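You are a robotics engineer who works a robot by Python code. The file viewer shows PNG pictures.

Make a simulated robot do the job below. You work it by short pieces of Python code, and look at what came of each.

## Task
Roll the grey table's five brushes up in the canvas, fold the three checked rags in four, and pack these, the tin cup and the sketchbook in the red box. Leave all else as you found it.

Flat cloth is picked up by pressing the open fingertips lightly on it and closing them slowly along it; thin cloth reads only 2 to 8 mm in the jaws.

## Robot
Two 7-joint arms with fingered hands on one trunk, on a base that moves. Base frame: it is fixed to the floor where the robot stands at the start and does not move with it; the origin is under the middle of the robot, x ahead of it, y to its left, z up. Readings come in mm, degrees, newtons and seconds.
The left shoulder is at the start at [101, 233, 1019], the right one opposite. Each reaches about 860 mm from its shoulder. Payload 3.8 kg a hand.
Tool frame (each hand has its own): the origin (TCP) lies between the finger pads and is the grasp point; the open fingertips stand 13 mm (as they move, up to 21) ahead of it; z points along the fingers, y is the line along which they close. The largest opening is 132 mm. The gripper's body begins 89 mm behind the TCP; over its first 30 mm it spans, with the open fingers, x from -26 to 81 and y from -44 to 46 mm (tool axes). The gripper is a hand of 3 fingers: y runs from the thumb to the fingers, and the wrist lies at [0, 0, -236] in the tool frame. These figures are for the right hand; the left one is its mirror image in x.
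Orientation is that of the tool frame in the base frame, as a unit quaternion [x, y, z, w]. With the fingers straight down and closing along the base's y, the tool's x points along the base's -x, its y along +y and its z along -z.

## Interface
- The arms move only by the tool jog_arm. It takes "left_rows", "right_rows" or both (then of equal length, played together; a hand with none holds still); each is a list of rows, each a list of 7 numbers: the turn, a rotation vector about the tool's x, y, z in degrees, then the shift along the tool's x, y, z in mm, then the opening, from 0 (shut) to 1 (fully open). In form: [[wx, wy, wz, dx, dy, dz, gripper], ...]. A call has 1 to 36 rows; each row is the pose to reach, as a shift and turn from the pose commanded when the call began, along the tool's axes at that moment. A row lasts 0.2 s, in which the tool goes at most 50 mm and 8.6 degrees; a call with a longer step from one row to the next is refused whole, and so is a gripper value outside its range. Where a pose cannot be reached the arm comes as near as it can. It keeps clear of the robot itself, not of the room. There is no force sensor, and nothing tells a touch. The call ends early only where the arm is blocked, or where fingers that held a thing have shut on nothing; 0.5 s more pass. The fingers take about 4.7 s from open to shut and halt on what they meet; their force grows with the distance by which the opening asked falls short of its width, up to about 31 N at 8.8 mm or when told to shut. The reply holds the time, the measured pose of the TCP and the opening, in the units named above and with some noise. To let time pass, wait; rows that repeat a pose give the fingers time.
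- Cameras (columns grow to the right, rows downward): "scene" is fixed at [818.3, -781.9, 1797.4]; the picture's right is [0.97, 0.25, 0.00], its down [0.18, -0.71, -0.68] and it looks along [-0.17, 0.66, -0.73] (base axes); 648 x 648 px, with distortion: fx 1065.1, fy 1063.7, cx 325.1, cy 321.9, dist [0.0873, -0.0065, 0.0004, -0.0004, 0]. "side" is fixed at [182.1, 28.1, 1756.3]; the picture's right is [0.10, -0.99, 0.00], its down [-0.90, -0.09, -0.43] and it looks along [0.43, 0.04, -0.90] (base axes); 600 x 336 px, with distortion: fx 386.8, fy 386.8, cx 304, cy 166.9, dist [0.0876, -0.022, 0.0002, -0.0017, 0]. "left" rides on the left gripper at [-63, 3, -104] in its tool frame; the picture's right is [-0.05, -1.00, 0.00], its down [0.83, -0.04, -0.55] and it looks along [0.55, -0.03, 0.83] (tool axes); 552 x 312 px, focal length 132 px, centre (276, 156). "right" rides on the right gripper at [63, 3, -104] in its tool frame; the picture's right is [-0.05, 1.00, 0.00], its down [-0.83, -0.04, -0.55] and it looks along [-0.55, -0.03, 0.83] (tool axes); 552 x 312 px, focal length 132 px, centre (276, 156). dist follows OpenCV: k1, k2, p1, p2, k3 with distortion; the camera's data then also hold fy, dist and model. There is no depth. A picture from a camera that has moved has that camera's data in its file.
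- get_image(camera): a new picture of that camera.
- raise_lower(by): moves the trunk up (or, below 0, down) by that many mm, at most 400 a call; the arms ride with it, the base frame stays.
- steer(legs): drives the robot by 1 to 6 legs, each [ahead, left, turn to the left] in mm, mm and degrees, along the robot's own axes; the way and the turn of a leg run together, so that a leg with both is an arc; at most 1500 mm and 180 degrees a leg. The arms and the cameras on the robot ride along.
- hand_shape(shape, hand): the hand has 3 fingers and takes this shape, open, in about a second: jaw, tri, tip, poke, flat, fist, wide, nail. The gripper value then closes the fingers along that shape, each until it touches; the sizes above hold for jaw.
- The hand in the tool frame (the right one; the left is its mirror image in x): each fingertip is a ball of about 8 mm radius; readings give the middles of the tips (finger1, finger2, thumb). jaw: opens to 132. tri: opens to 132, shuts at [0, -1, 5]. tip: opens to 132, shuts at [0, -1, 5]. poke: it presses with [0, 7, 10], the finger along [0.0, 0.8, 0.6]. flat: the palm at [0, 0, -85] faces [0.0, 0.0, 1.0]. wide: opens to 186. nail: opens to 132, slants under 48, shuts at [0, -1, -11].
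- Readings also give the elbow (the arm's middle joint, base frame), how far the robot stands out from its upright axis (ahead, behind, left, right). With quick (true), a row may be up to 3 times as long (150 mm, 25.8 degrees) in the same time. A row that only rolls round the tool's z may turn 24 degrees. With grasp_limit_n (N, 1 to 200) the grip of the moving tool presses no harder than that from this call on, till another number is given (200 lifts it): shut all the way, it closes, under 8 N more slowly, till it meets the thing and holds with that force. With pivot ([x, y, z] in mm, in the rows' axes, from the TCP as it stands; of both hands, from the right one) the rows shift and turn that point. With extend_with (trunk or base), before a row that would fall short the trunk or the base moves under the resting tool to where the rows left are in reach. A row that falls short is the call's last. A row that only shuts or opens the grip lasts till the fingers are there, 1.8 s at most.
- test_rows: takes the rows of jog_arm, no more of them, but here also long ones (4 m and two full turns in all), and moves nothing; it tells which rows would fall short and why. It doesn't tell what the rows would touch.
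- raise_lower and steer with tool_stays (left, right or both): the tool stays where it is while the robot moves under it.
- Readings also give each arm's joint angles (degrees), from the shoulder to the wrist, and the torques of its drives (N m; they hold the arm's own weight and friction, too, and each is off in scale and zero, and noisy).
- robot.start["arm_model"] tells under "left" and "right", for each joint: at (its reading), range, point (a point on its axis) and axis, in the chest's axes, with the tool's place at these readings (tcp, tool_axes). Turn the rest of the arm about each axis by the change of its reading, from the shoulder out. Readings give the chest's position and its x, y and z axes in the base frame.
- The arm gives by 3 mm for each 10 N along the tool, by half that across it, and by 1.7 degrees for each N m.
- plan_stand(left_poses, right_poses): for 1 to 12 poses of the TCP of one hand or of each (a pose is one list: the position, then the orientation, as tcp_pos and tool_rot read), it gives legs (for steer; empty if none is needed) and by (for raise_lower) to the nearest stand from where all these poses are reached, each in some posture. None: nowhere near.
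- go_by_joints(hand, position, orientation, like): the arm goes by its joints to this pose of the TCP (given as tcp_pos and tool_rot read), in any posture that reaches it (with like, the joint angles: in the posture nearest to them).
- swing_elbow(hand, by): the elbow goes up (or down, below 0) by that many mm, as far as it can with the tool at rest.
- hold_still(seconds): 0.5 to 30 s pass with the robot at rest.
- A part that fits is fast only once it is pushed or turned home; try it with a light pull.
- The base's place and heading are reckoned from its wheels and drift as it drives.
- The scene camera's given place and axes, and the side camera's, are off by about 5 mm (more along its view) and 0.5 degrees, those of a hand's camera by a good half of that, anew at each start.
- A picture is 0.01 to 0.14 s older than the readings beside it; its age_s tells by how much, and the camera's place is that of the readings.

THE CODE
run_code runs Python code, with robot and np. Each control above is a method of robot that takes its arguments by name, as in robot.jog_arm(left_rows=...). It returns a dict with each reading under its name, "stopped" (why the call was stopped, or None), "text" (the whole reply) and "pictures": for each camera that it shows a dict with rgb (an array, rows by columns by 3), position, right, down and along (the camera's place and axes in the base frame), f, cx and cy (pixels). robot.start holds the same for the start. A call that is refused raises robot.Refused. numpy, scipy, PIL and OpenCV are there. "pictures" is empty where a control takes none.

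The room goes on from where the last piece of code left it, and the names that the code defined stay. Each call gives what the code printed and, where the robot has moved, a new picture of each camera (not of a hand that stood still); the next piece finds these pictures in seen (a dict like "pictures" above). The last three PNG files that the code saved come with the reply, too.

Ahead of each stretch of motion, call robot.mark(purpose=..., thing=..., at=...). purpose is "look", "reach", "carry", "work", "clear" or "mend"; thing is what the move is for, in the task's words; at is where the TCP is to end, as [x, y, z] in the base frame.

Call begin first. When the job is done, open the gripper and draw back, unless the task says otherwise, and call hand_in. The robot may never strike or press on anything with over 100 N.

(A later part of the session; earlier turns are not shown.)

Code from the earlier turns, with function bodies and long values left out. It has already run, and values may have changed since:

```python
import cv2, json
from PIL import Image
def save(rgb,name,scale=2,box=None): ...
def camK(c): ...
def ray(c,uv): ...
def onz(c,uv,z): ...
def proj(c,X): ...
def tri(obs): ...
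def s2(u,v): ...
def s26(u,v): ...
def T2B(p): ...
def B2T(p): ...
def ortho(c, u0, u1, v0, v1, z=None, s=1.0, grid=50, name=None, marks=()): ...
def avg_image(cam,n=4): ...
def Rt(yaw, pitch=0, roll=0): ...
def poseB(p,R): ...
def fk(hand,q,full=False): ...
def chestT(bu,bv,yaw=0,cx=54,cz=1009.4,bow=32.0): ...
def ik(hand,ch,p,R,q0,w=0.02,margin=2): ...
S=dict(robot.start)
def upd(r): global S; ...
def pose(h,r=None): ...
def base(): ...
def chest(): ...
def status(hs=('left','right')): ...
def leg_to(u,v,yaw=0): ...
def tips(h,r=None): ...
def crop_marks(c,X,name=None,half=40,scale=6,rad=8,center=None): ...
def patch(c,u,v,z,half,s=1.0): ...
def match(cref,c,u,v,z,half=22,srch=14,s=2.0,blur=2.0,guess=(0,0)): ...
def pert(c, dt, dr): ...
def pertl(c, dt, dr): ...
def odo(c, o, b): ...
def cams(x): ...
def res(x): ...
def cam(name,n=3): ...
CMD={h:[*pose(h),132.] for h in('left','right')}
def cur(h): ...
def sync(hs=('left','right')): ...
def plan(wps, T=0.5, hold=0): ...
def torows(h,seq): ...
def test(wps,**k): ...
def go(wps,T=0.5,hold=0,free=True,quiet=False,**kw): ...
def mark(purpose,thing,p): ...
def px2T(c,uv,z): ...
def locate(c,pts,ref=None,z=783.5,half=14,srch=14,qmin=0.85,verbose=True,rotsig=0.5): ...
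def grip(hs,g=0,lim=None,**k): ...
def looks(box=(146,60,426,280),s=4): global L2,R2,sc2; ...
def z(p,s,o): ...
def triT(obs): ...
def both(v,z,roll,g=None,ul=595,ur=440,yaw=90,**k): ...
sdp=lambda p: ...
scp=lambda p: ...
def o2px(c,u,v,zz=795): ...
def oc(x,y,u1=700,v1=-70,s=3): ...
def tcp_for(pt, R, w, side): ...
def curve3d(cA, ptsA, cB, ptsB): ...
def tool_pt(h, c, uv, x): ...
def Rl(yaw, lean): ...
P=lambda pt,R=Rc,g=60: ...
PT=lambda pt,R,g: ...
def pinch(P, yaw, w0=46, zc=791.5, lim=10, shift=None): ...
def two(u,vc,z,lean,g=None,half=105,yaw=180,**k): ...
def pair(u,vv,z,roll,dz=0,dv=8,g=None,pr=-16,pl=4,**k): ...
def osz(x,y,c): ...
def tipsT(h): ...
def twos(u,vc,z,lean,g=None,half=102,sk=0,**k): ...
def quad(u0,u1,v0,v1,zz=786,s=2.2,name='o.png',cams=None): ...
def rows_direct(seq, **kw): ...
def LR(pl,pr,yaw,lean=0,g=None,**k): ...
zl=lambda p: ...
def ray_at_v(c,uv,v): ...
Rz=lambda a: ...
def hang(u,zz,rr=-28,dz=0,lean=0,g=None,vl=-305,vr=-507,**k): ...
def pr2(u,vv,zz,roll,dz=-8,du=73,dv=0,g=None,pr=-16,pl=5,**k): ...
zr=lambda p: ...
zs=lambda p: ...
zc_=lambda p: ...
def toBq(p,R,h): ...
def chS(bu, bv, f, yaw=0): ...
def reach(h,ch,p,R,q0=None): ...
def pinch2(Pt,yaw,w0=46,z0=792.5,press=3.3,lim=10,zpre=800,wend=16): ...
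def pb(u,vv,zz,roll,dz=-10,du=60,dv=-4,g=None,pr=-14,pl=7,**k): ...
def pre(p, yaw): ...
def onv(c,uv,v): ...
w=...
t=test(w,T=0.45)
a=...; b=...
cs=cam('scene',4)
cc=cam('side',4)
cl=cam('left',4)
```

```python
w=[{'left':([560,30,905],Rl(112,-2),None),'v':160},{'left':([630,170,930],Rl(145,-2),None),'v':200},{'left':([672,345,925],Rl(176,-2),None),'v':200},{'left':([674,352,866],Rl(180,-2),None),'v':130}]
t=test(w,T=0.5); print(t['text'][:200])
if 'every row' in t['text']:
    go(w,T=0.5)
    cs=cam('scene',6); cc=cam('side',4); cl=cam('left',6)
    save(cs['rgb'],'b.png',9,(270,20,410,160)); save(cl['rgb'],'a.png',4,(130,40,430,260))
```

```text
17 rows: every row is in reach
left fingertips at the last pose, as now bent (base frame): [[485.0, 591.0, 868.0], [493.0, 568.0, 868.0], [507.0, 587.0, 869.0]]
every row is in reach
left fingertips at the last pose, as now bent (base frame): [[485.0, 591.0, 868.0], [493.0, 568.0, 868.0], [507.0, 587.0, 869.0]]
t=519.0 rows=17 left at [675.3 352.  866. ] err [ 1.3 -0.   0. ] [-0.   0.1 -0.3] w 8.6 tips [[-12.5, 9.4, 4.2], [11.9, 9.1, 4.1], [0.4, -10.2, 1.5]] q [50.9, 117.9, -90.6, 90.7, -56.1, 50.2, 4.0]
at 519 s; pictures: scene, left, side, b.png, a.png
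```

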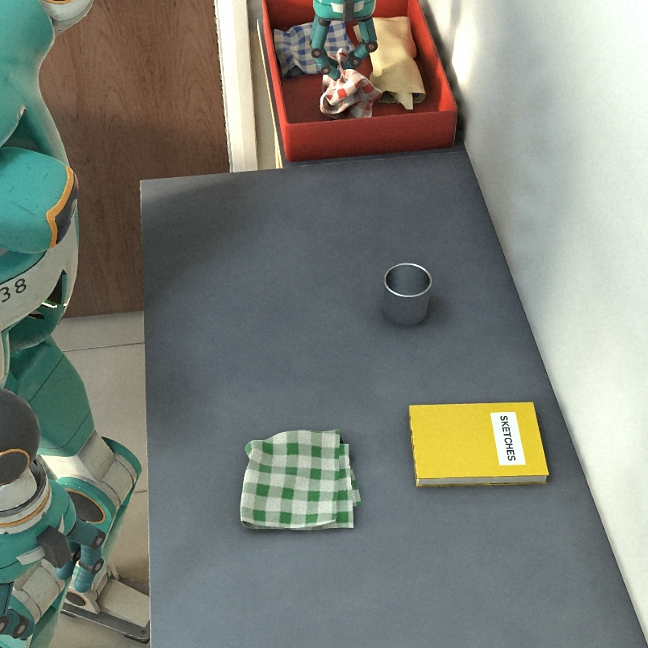

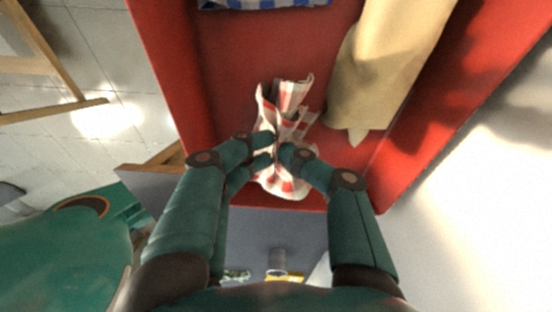

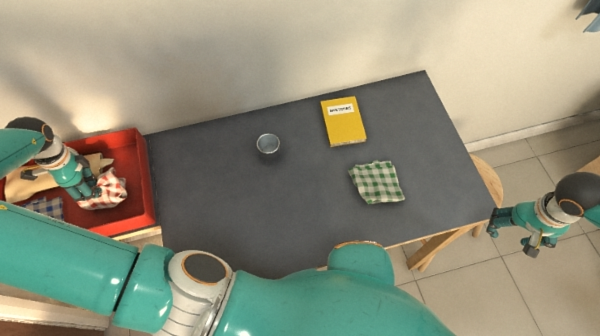

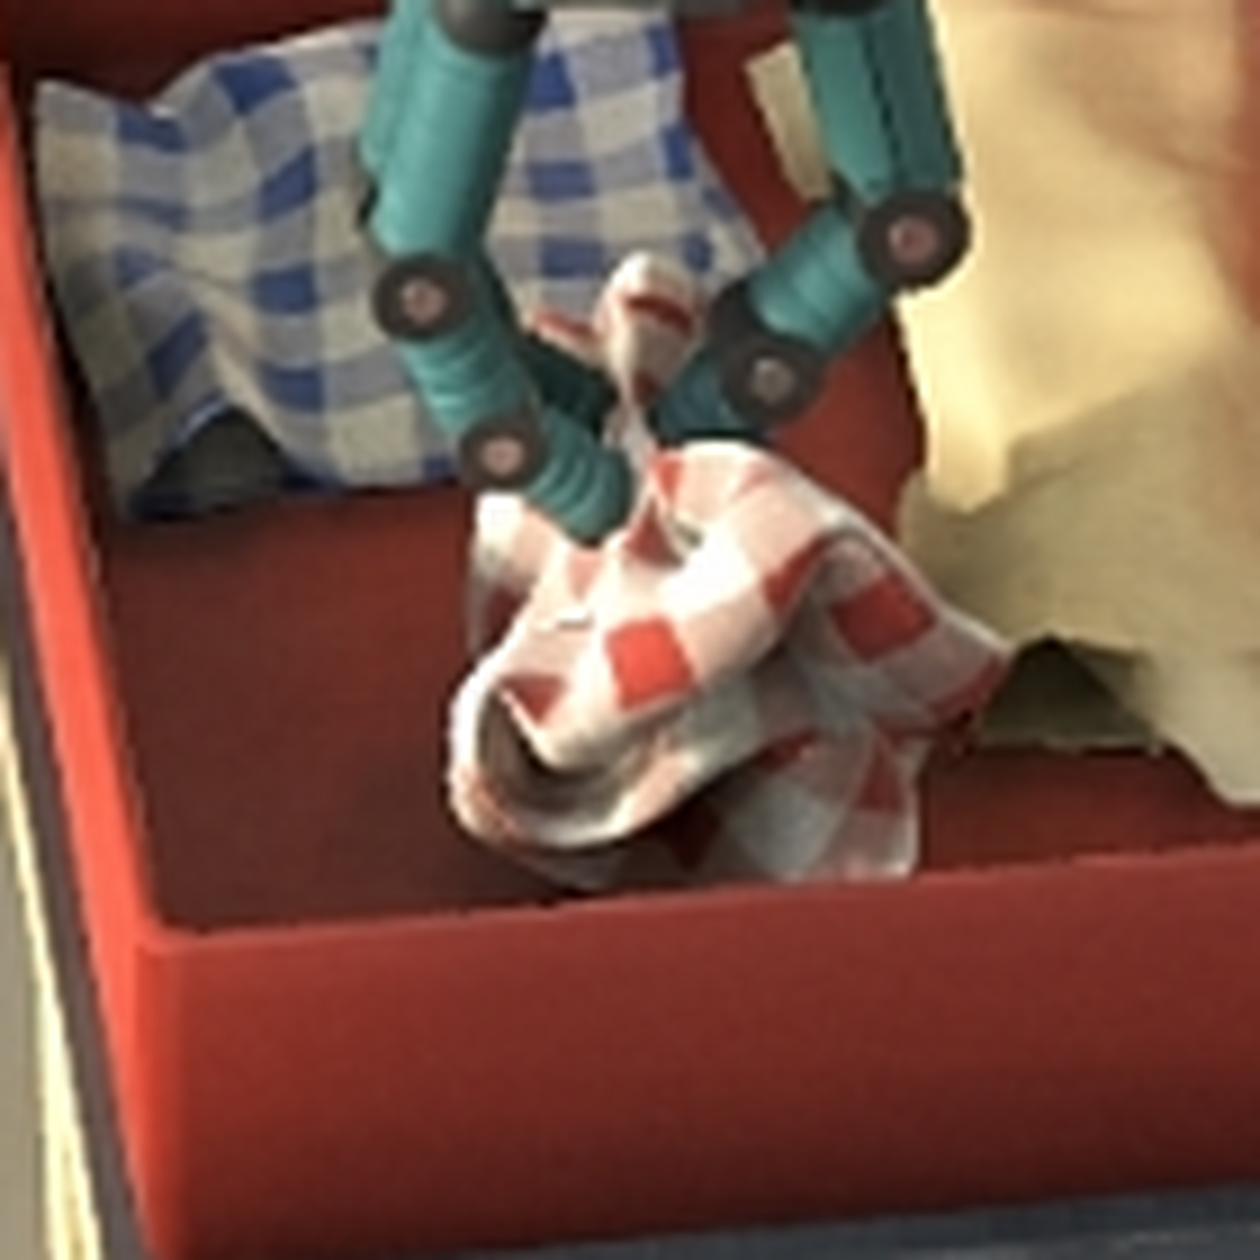

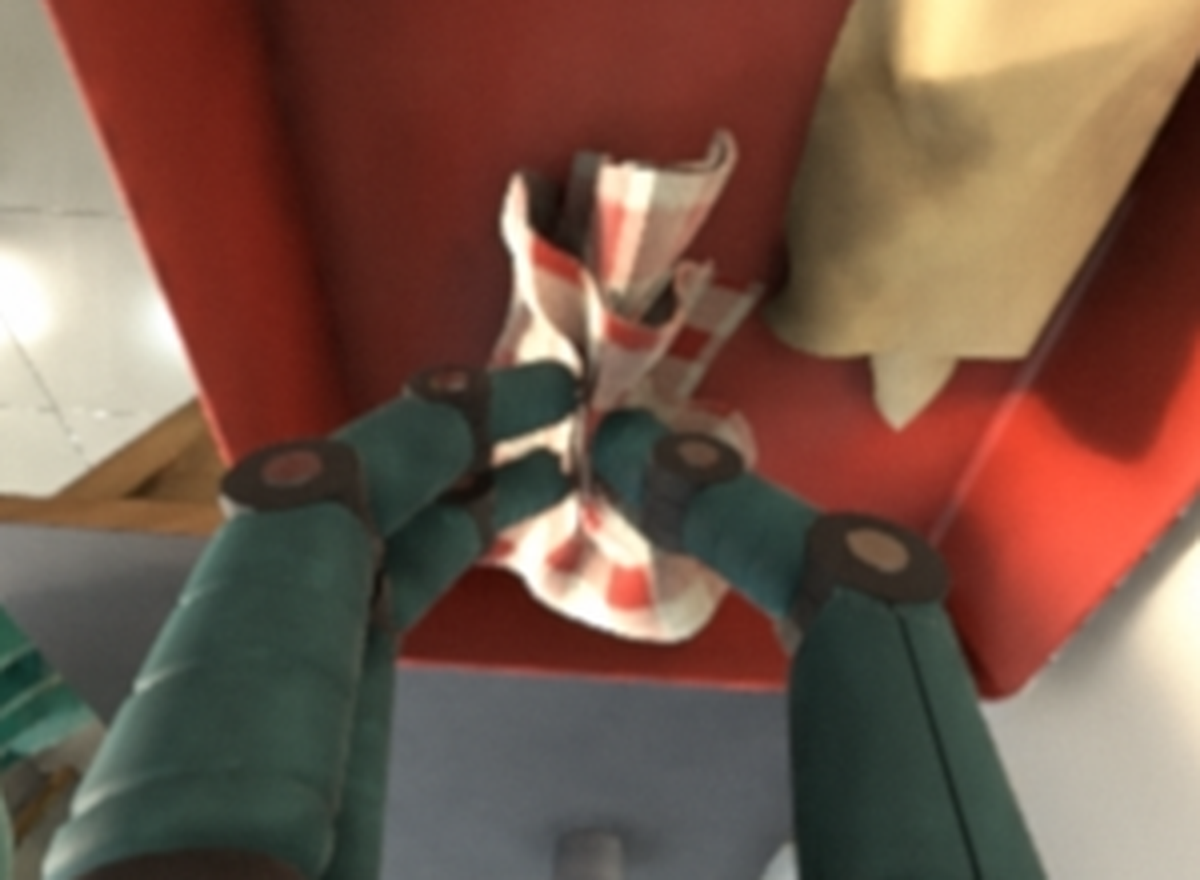

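```python
cc=cam('side',8)
print('Lcorner',triT([(cs,(378.3,101.7)),(cl,(321,111))]),px2T(cl,(321,111),790))
print('Rcorner',triT([(cs,(371.7,116.7)),(cl,(317.5,150))]),px2T(cl,(317.5,150),790))
print('top R corner',triT([(cs,(382,93.5)),(cl,(316,185))]))
print('dbl corner',triT([(cs,(320.5,107)),(cl,(250,180))]))
save(cc['rgb'],'b.png',14,(55,150,140,225))
a=ortho(cl,560,850,230,480,z=790,s=3,grid=20); b=ortho(cs,560,850,230,480,z=790,s=3,grid=20)
Image.fromarray(np.hstack([a,b])).save('o.png')
```

```text
Lcorner (array([735.2, 368.2, 788.5]), [5.0, 5.0]) [729.5 368.8 790. ]
Rcorner (array([726.8, 317.2, 802.2]), [6.7, 6.7]) [738.1 309.3 790. ]
top R corner (array([728.1, 296.6, 854.5]), [3.3, 3.3])
dbl corner (array([639.3, 290.2, 845.3]), [2.5, 2.5])
at 519 s; pictures: b.png, o.png
```

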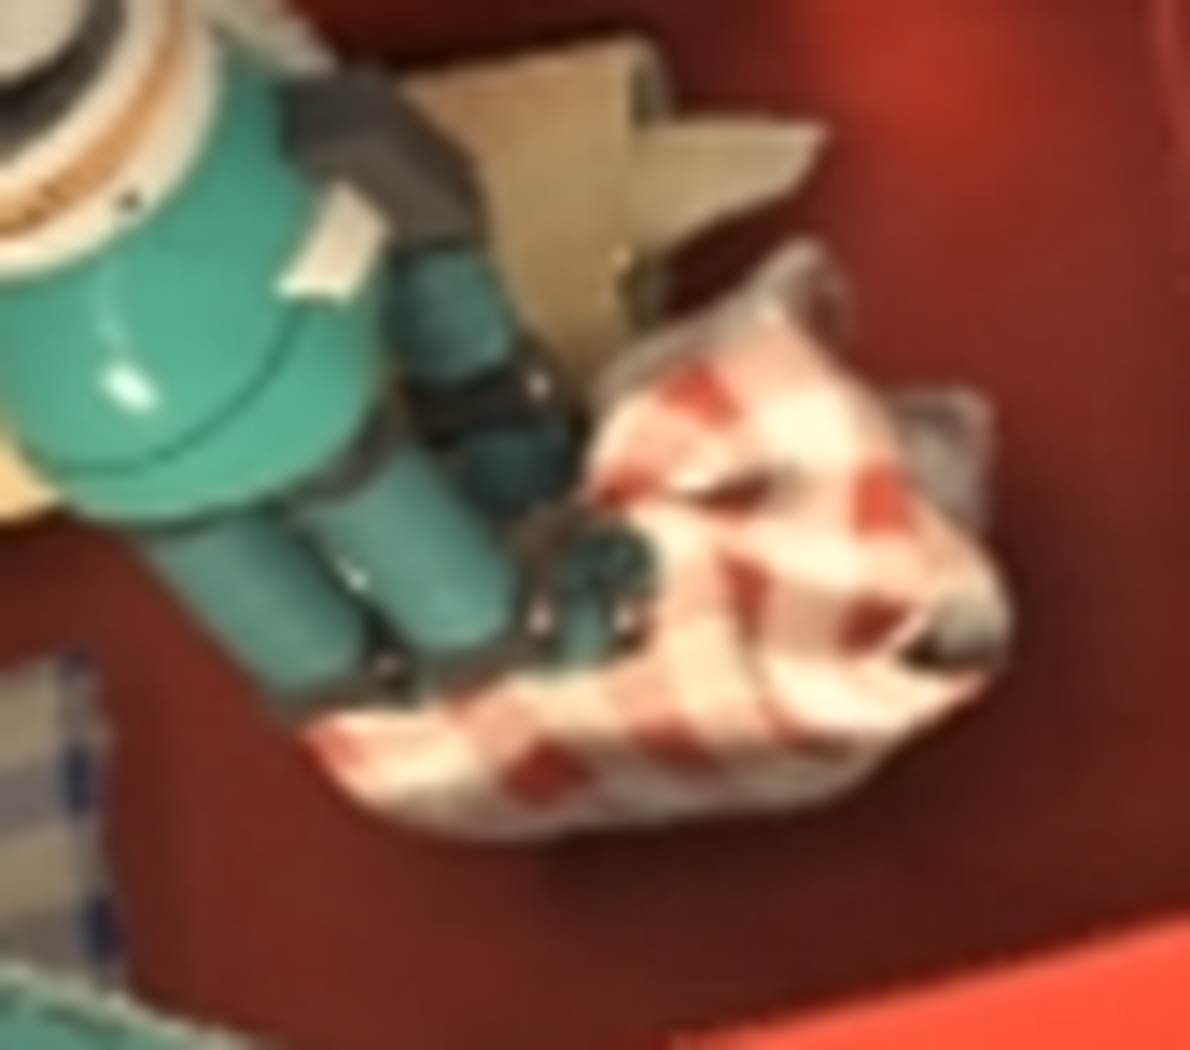

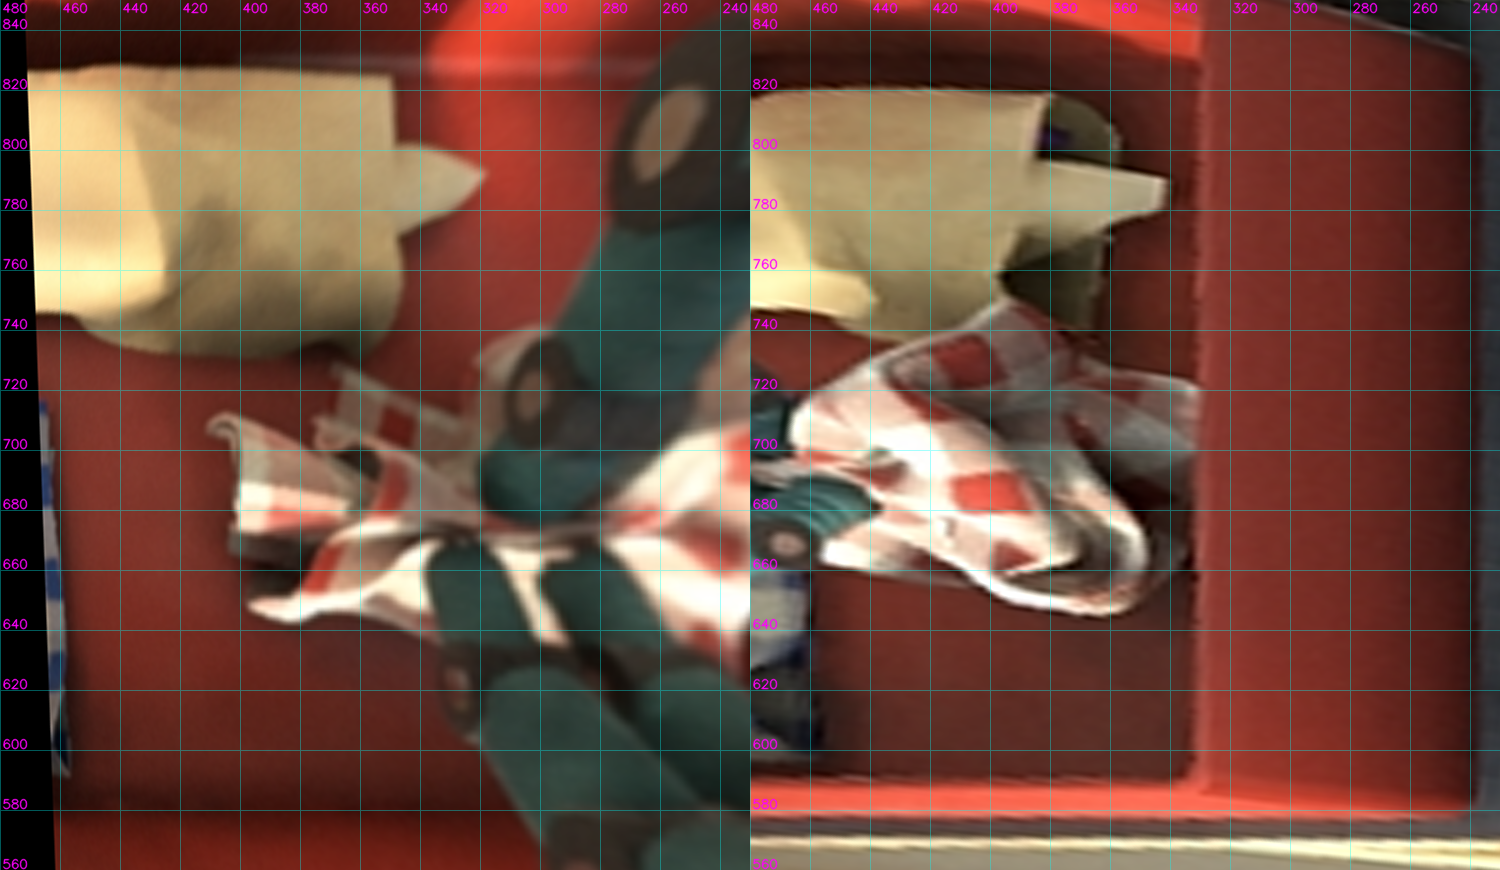

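```python
cs=cam('scene',12); cl=cam('left',12)
def enh(rgb,box,name,scale,gam=0.6):
    x0,y0,x1,y1=box; im=rgb[y0:y1,x0:x1].astype(np.float32)
    im=cv2.resize(im,None,fx=scale,fy=scale,interpolation=cv2.INTER_CUBIC)
    im=im+0.8*(im-cv2.GaussianBlur(im,(0,0),scale*1.2))
    Image.fromarray((255*np.clip(im/255,0,1)**gam).astype(np.uint8)).save(name)
enh(cl['rgb'],(240,62,335,210),'a.png',8)
enh(cs['rgb'],(312,42,392,125),'b.png',14)
enh(cc['rgb'],(68,158,135,218),'c.png',16)
for zz in (790,820,850): print(zz,px2T(cc,(125.4,178.2),zz),px2T(cc,(112,167.5),zz))
```

```text
790 [724.7 304.9 790. ] [766.8 336.1 790. ]
820 [707.8 294.2 820. ] [748.6 324.4 820. ]
850 [690.9 283.4 850. ] [730.4 312.6 850. ]
at 519 s; pictures: a.png, b.png, c.png
```

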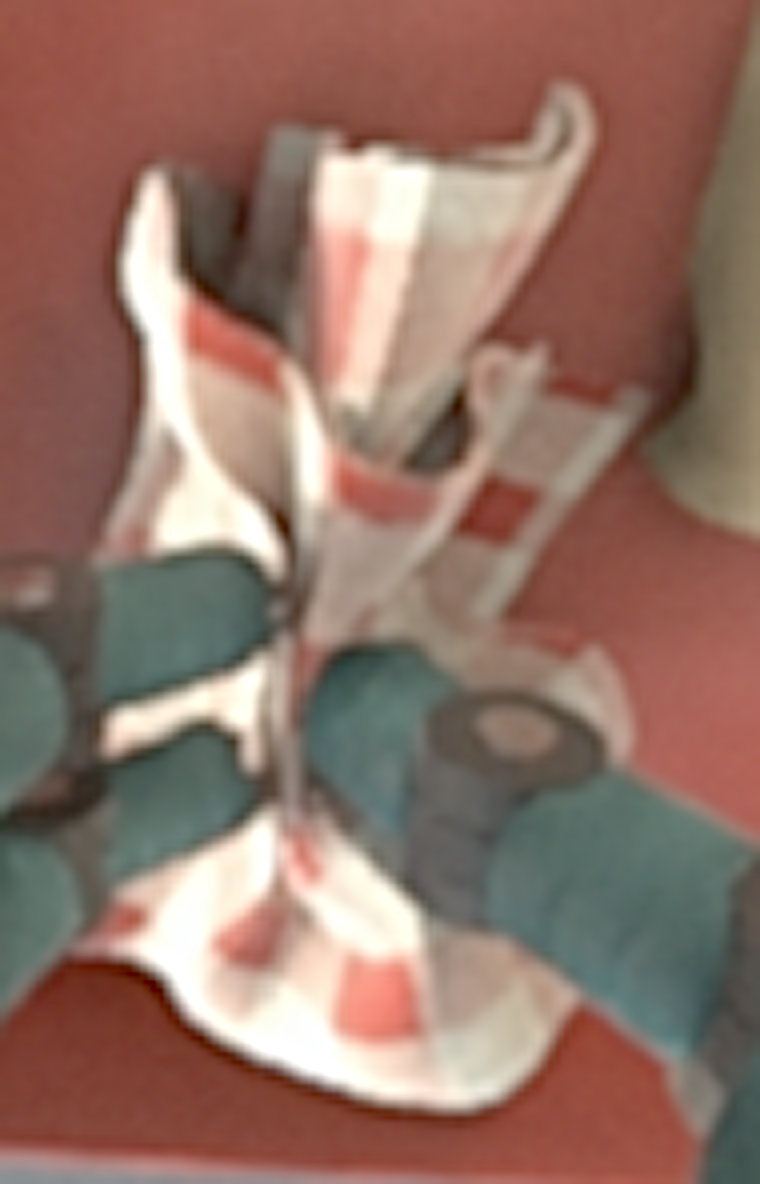

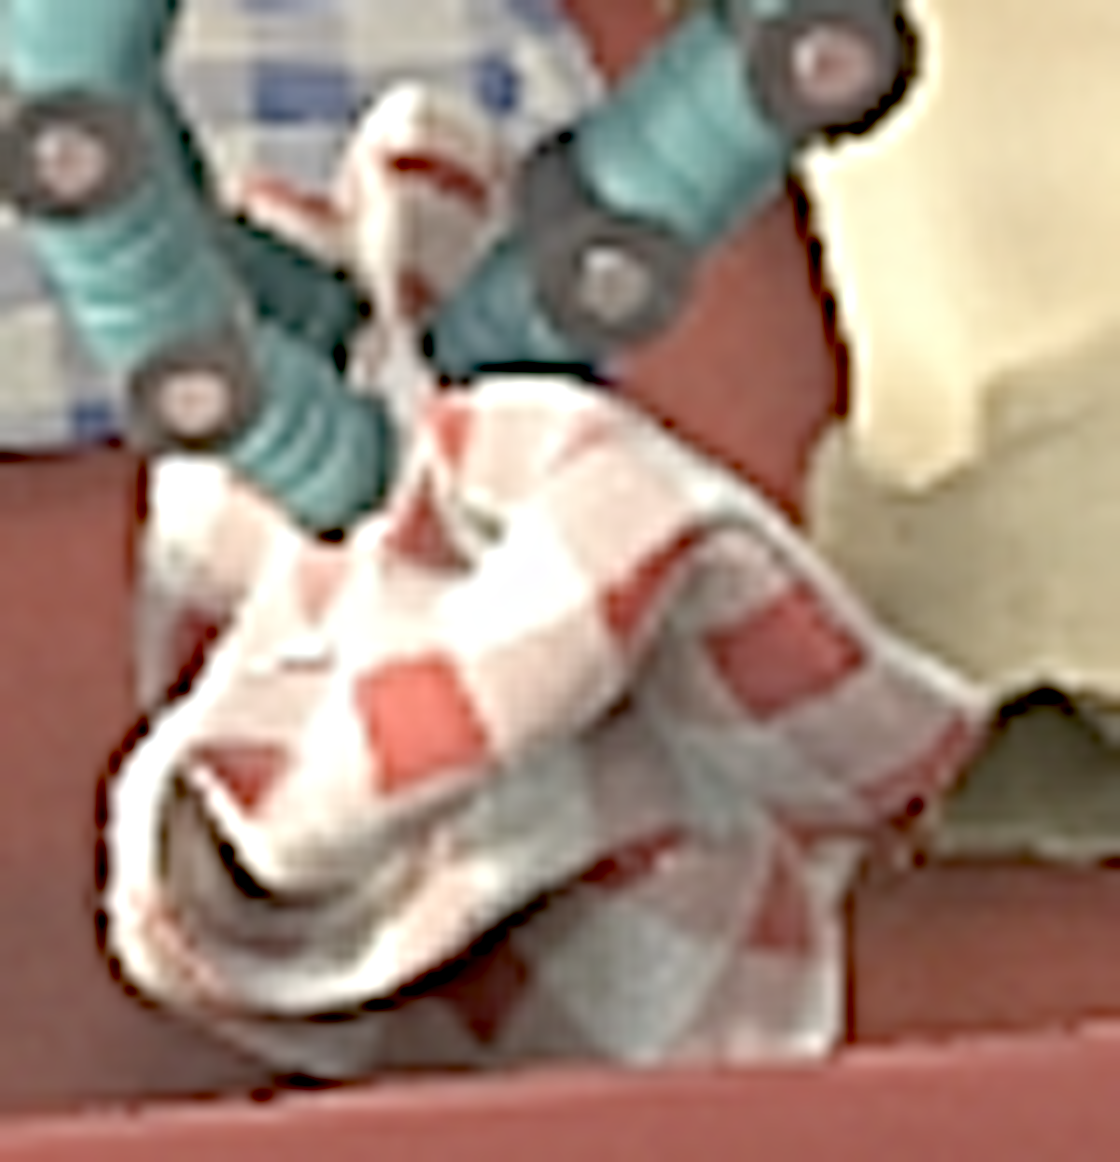

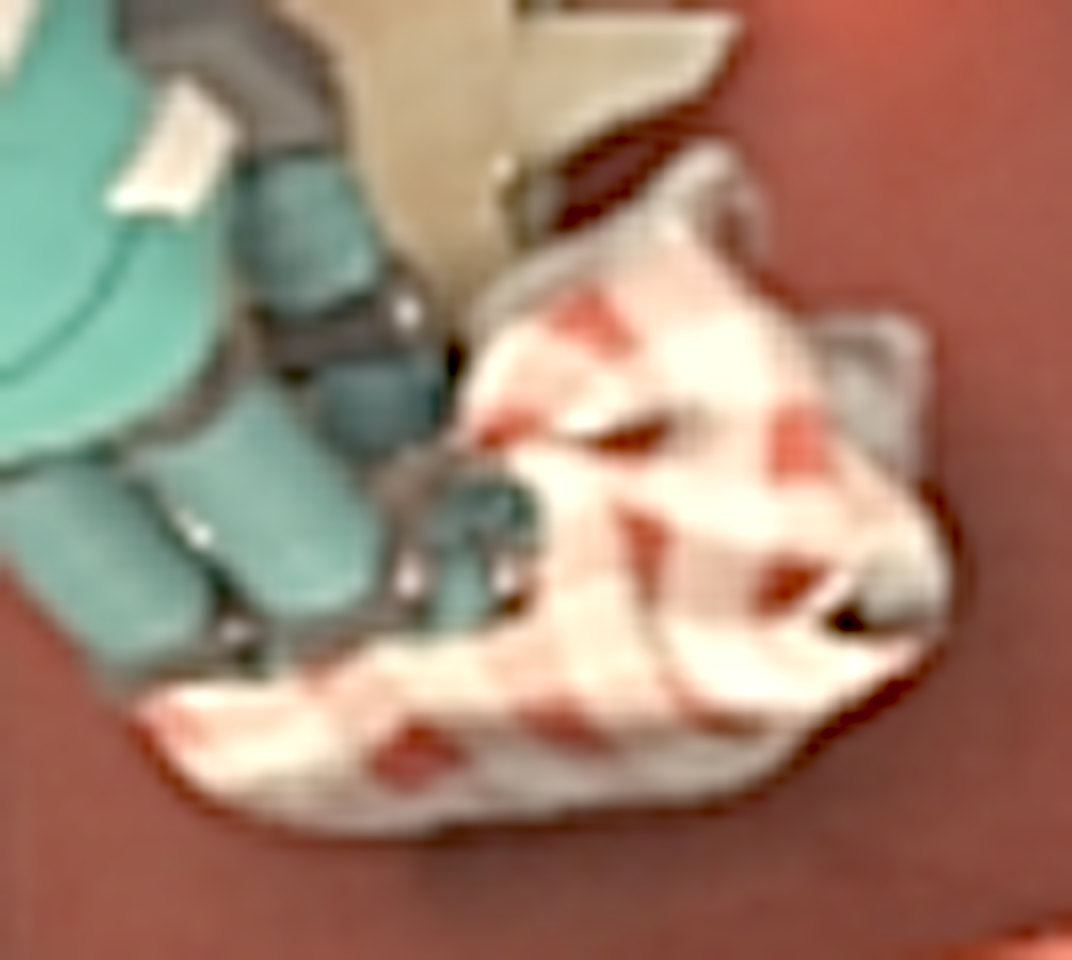

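```python
print(triT([(cs,(371.7,117)),(cc,(125.4,178.2))]))
w=[{'left':([668,332,846],Rl(180,-7),None),'v':55},{'left':([659,317,820],Rl(180,-8),None),'v':55},{'left':([660,316,805],Rl(180,-3),None),'v':35}]
t=test(w,T=0.3); print(t['text'][:100])
if 'every row' in t['text']:
    go(w,T=0.3,free=False)
    cs=cam('scene',6); cc=cam('side',6); cl=cam('left',6)
    enh(cl['rgb'],(190,50,370,230),'a.png',6,0.8); enh(cs['rgb'],(280,50,410,140),'b.png',9,0.8); enh(cc['rgb'],(50,150,160,240),'c.png',10,0.8)
```

```text
(array([715.1, 298.2, 811.6]), [2.4, 2.4])
9 rows: every row is in reach
left fingertips at the last pose, as now bent (base frame): [[485.0, 552.0, 807.0], [494.0, 530.0, 807.0], [508.0, 548.0, 808.0]]
every row is in reach
left fingertips at the last pose, as now bent (base frame): [[485.0, 552.0, 80
t=521.3 rows=9 left at [660.1 315.1 805.6] err [ 0.1 -0.9  0.6] [ 0.2 -0.1 -0.1] w 8.6 tips [[-12.5, 9.4, 4.2], [11.9, 9.1, 4.1], [0.2, -8.7, 1.6]] q [47.3, 111.8, -90.8, 95.3, -62.9, 42.4, 14.4]
at 521 s; pictures: scene, left, side, a.png, b.png, c.png
```

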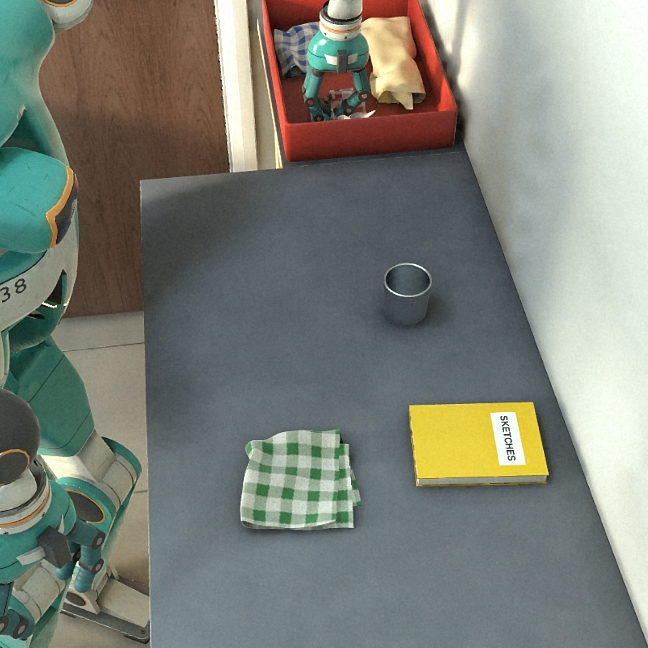

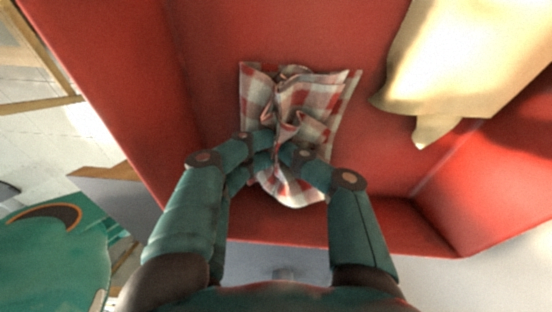

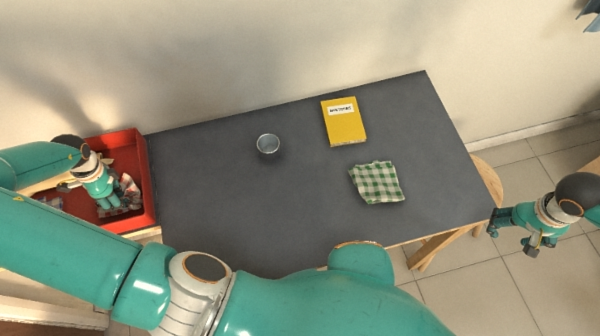

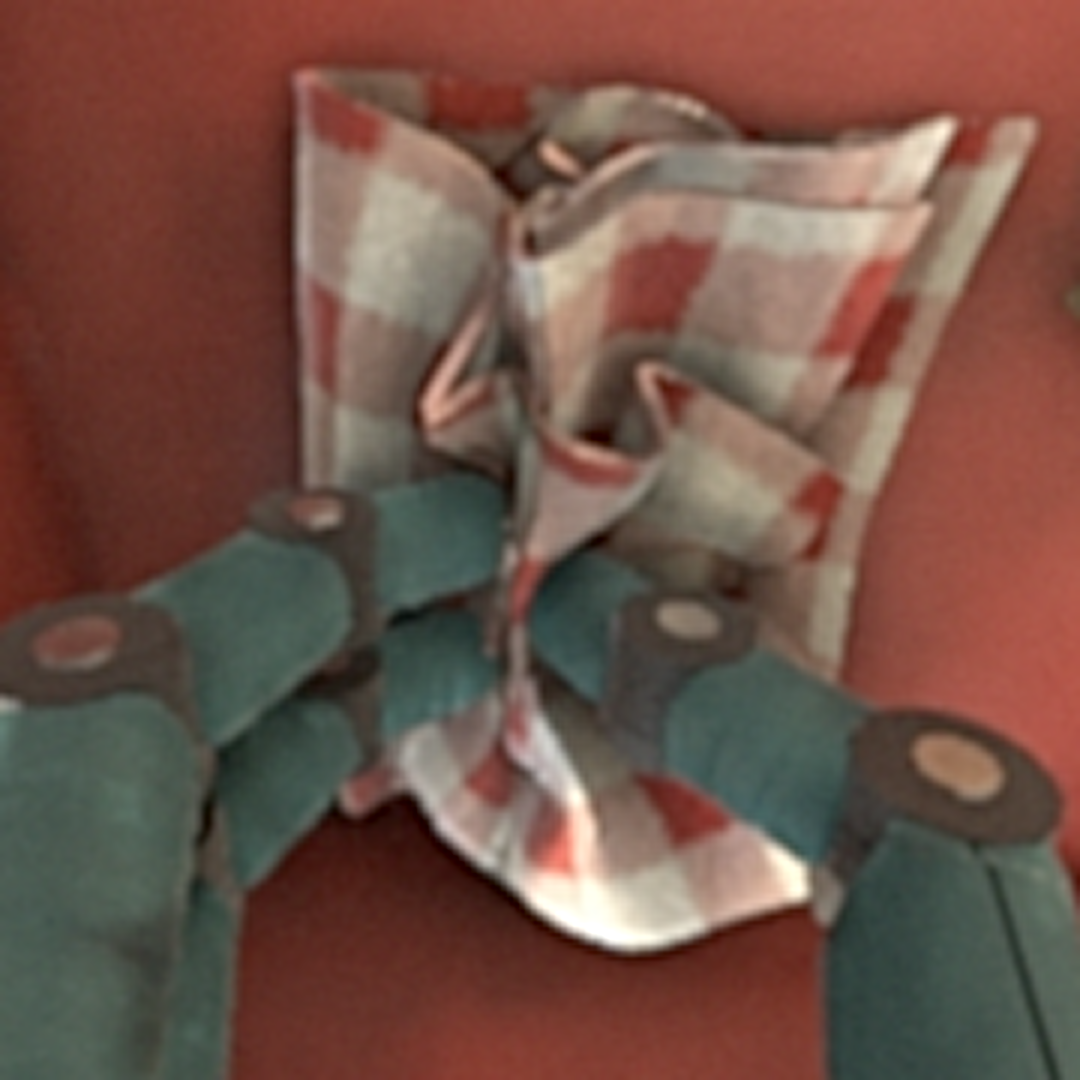

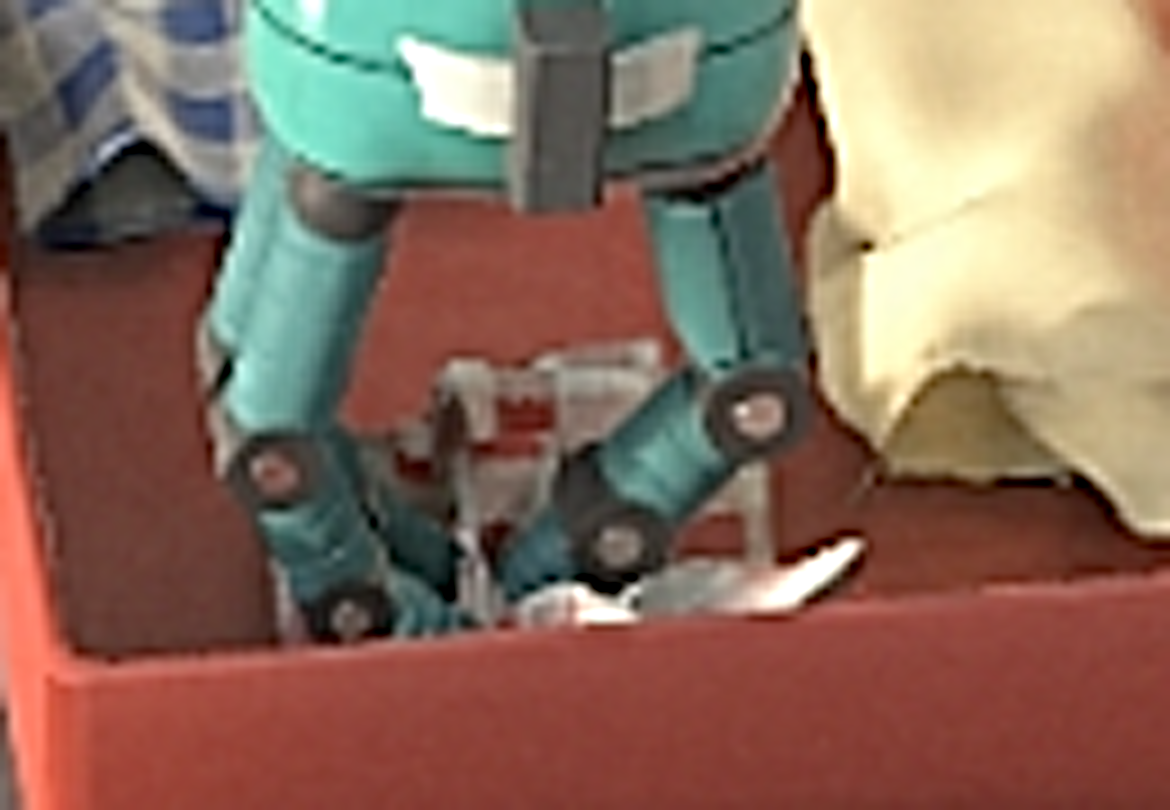

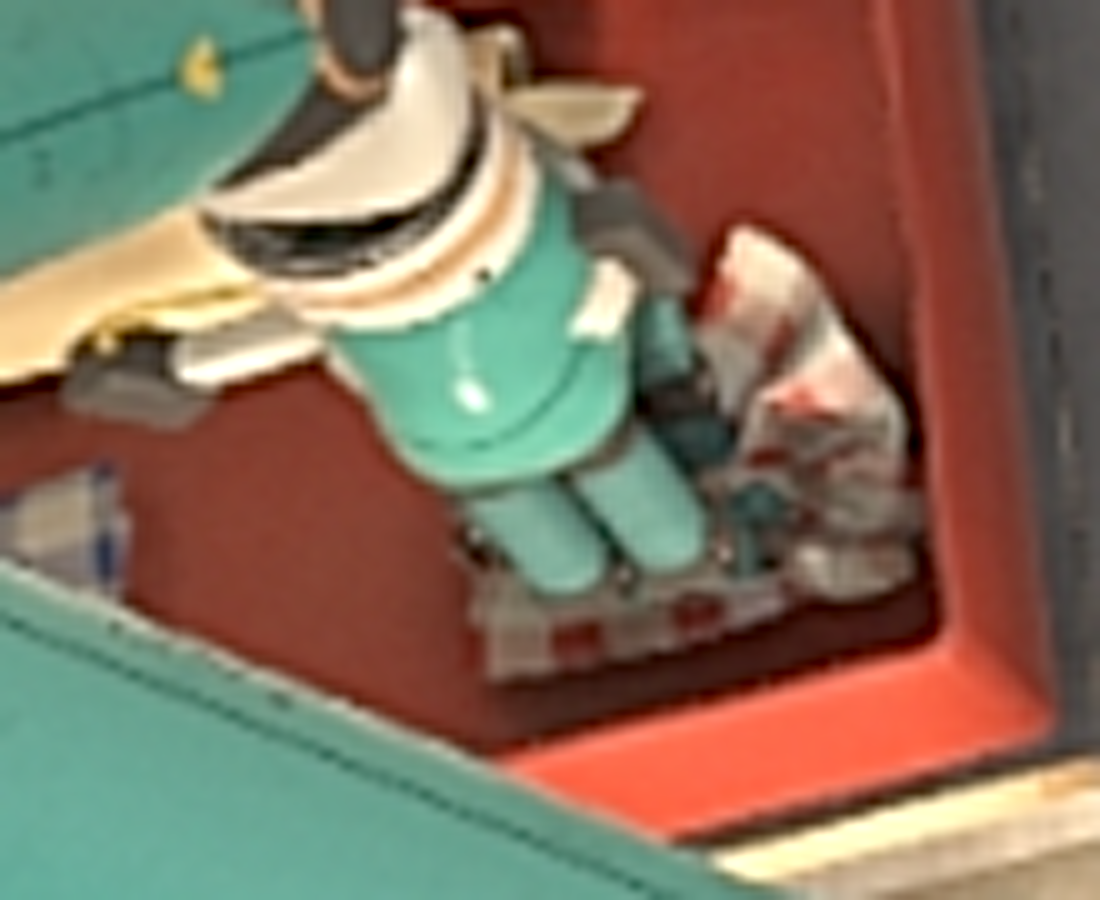

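```python
mark('work','red rag (smooth flat)',[659,320,802])
CMD['left'][2]=S['left_grip_width']
go([{'left':([660,317,802.5],Rl(180,-2.5),12),'t':0.2},{'left':([659,321,801.5],Rl(180,-1.5),62),'gv':24}],T=0.0,free=False)
cs=cam('scene',6); cc=cam('side',6); cl=cam('left',6)
enh(cl['rgb'],(170,40,400,230),'a.png',5,0.8); enh(cc['rgb'],(50,150,160,240),'c.png',10,0.8)
```

```text
t=524.2 rows=12 left at [660.1 321.  803.7] err [1.1 0.  2.2] [ 0.2 -0.5 -0.1] w 65.9 tips [[-12.0, 38.9, 5.9], [11.7, 39.4, 6.1], [0.1, -44.0, 4.5]] q [46.4, 112.5, -91.5, 96.0, -62.8, 39.0, 13.8]
at 524 s; pictures: scene, left, side, a.png, c.png
```

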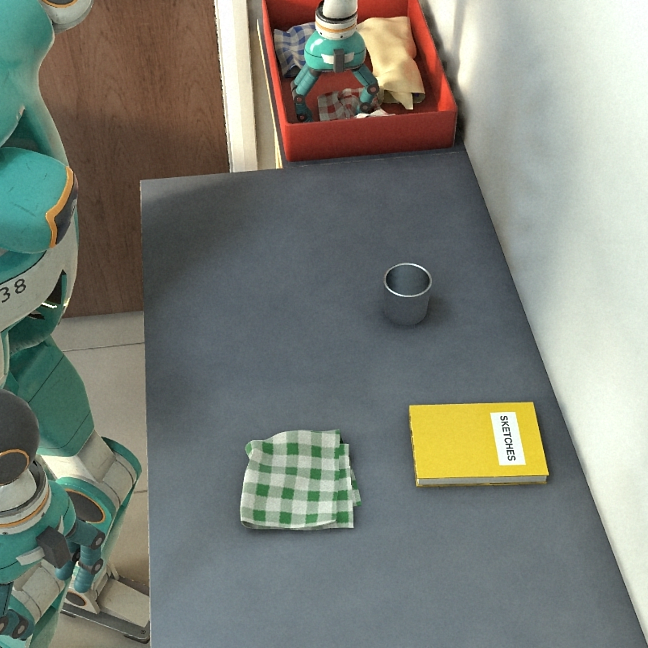

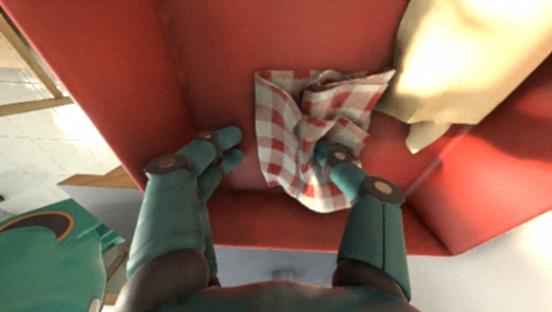

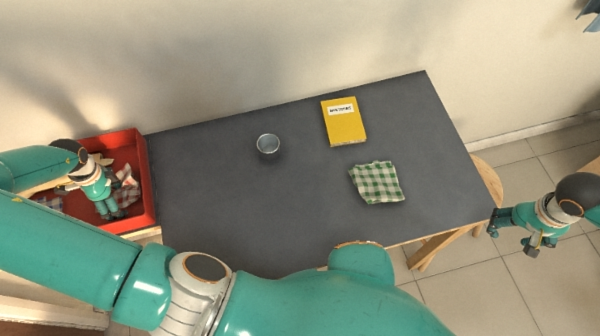

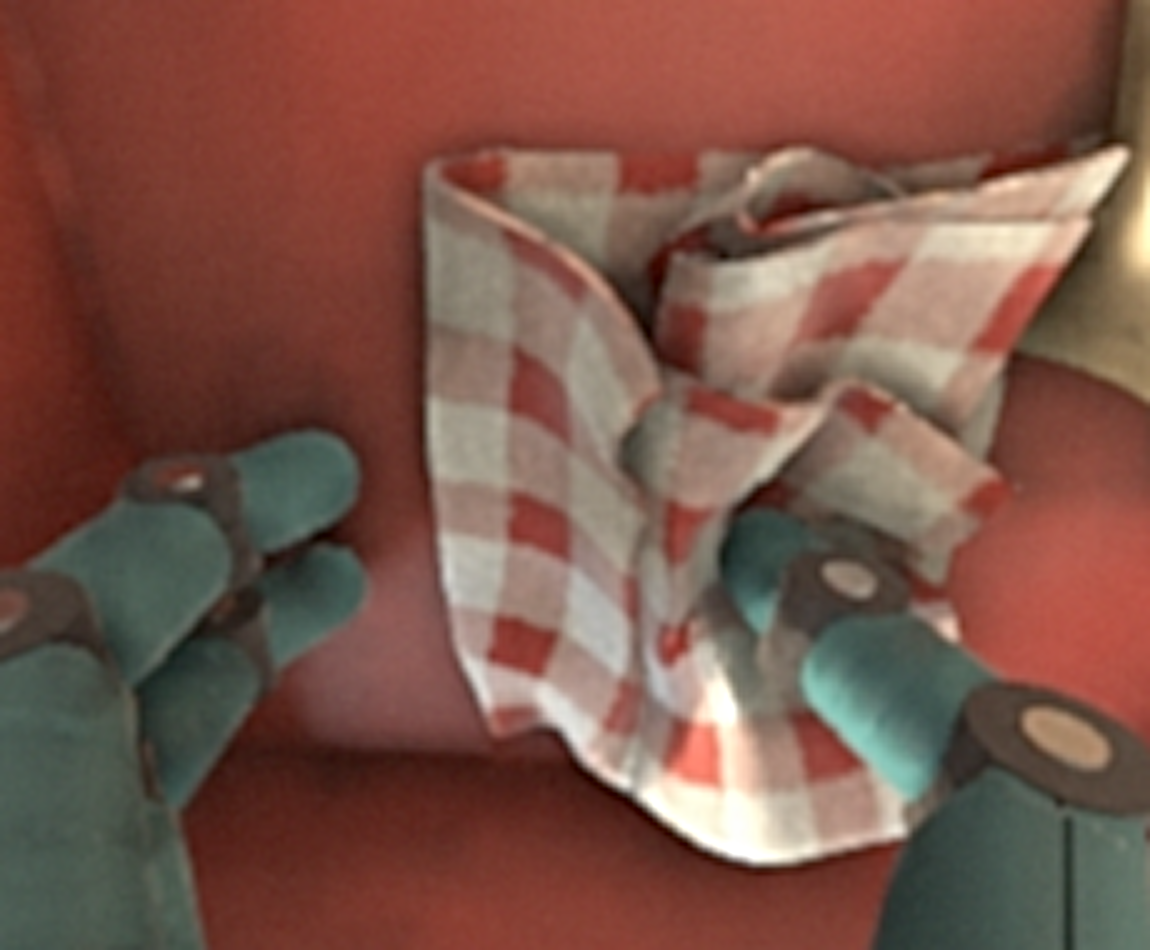

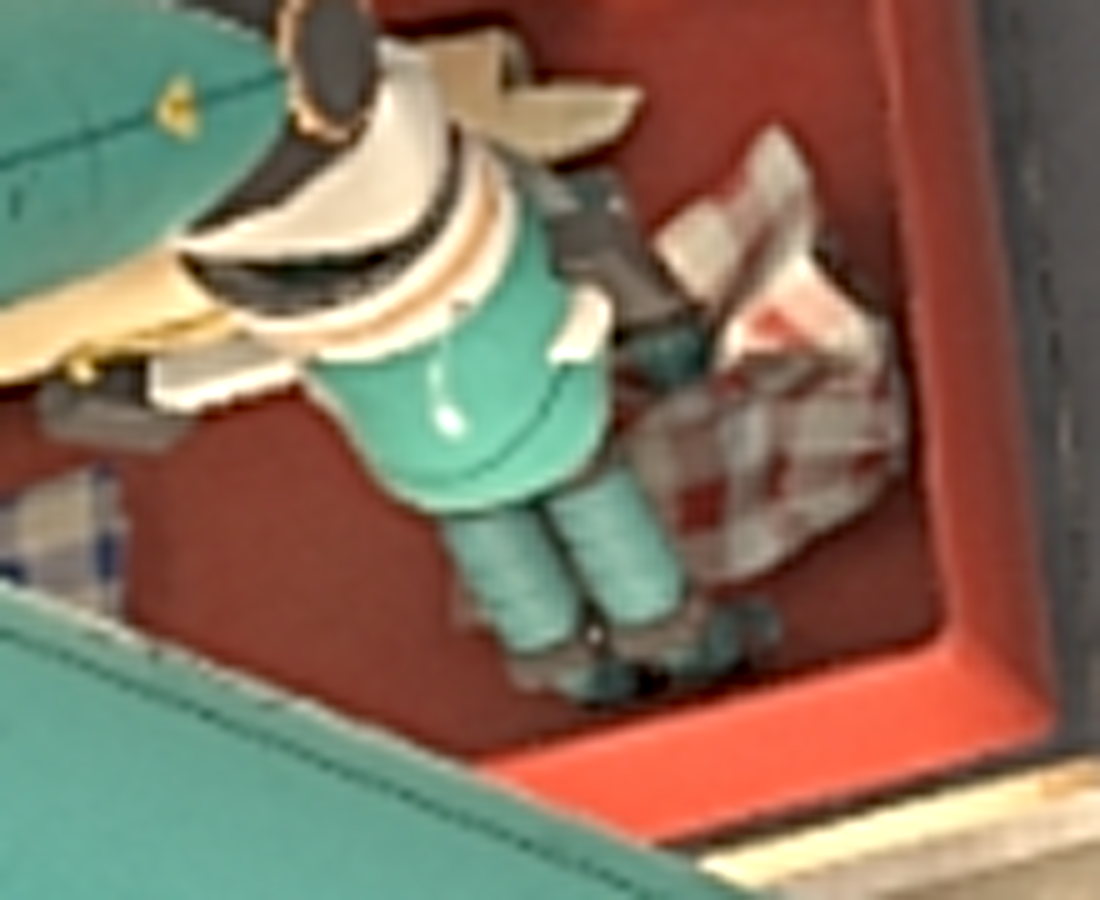

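```python
mark('mend','red rag (smooth flat)',[675,325,850])
CMD['left'][2]=S['left_grip_width']
go([{'left':([661,321,825],Rl(180,-1.5),66),'v':60},{'left':([678,325,855],Rl(180,-1.5),66),'v':100}],T=0.3)
cs=cam('scene',6); cc=cam('side',8); cl=cam('left',8)
enh(cl['rgb'],(190,50,380,220),'a.png',6,0.8); enh(cc['rgb'],(50,150,160,240),'c.png',10,0.8); enh(cs['rgb'],(280,50,410,140),'b.png',9,0.8)
```

```text
t=525.7 rows=5 left at [678.5 324.4 854.8] err [ 0.5 -0.6 -0.2] [ 0.2 -0.1  0. ] w 65.7 tips [[-12.1, 40.1, 4.7], [12.2, 41.1, 4.6], [0.3, -42.2, 4.0]] q [48.9, 116.6, -87.1, 94.4, -60.5, 48.2, 11.3]
at 526 s; pictures: scene, left, side, a.png, c.png, b.png
```

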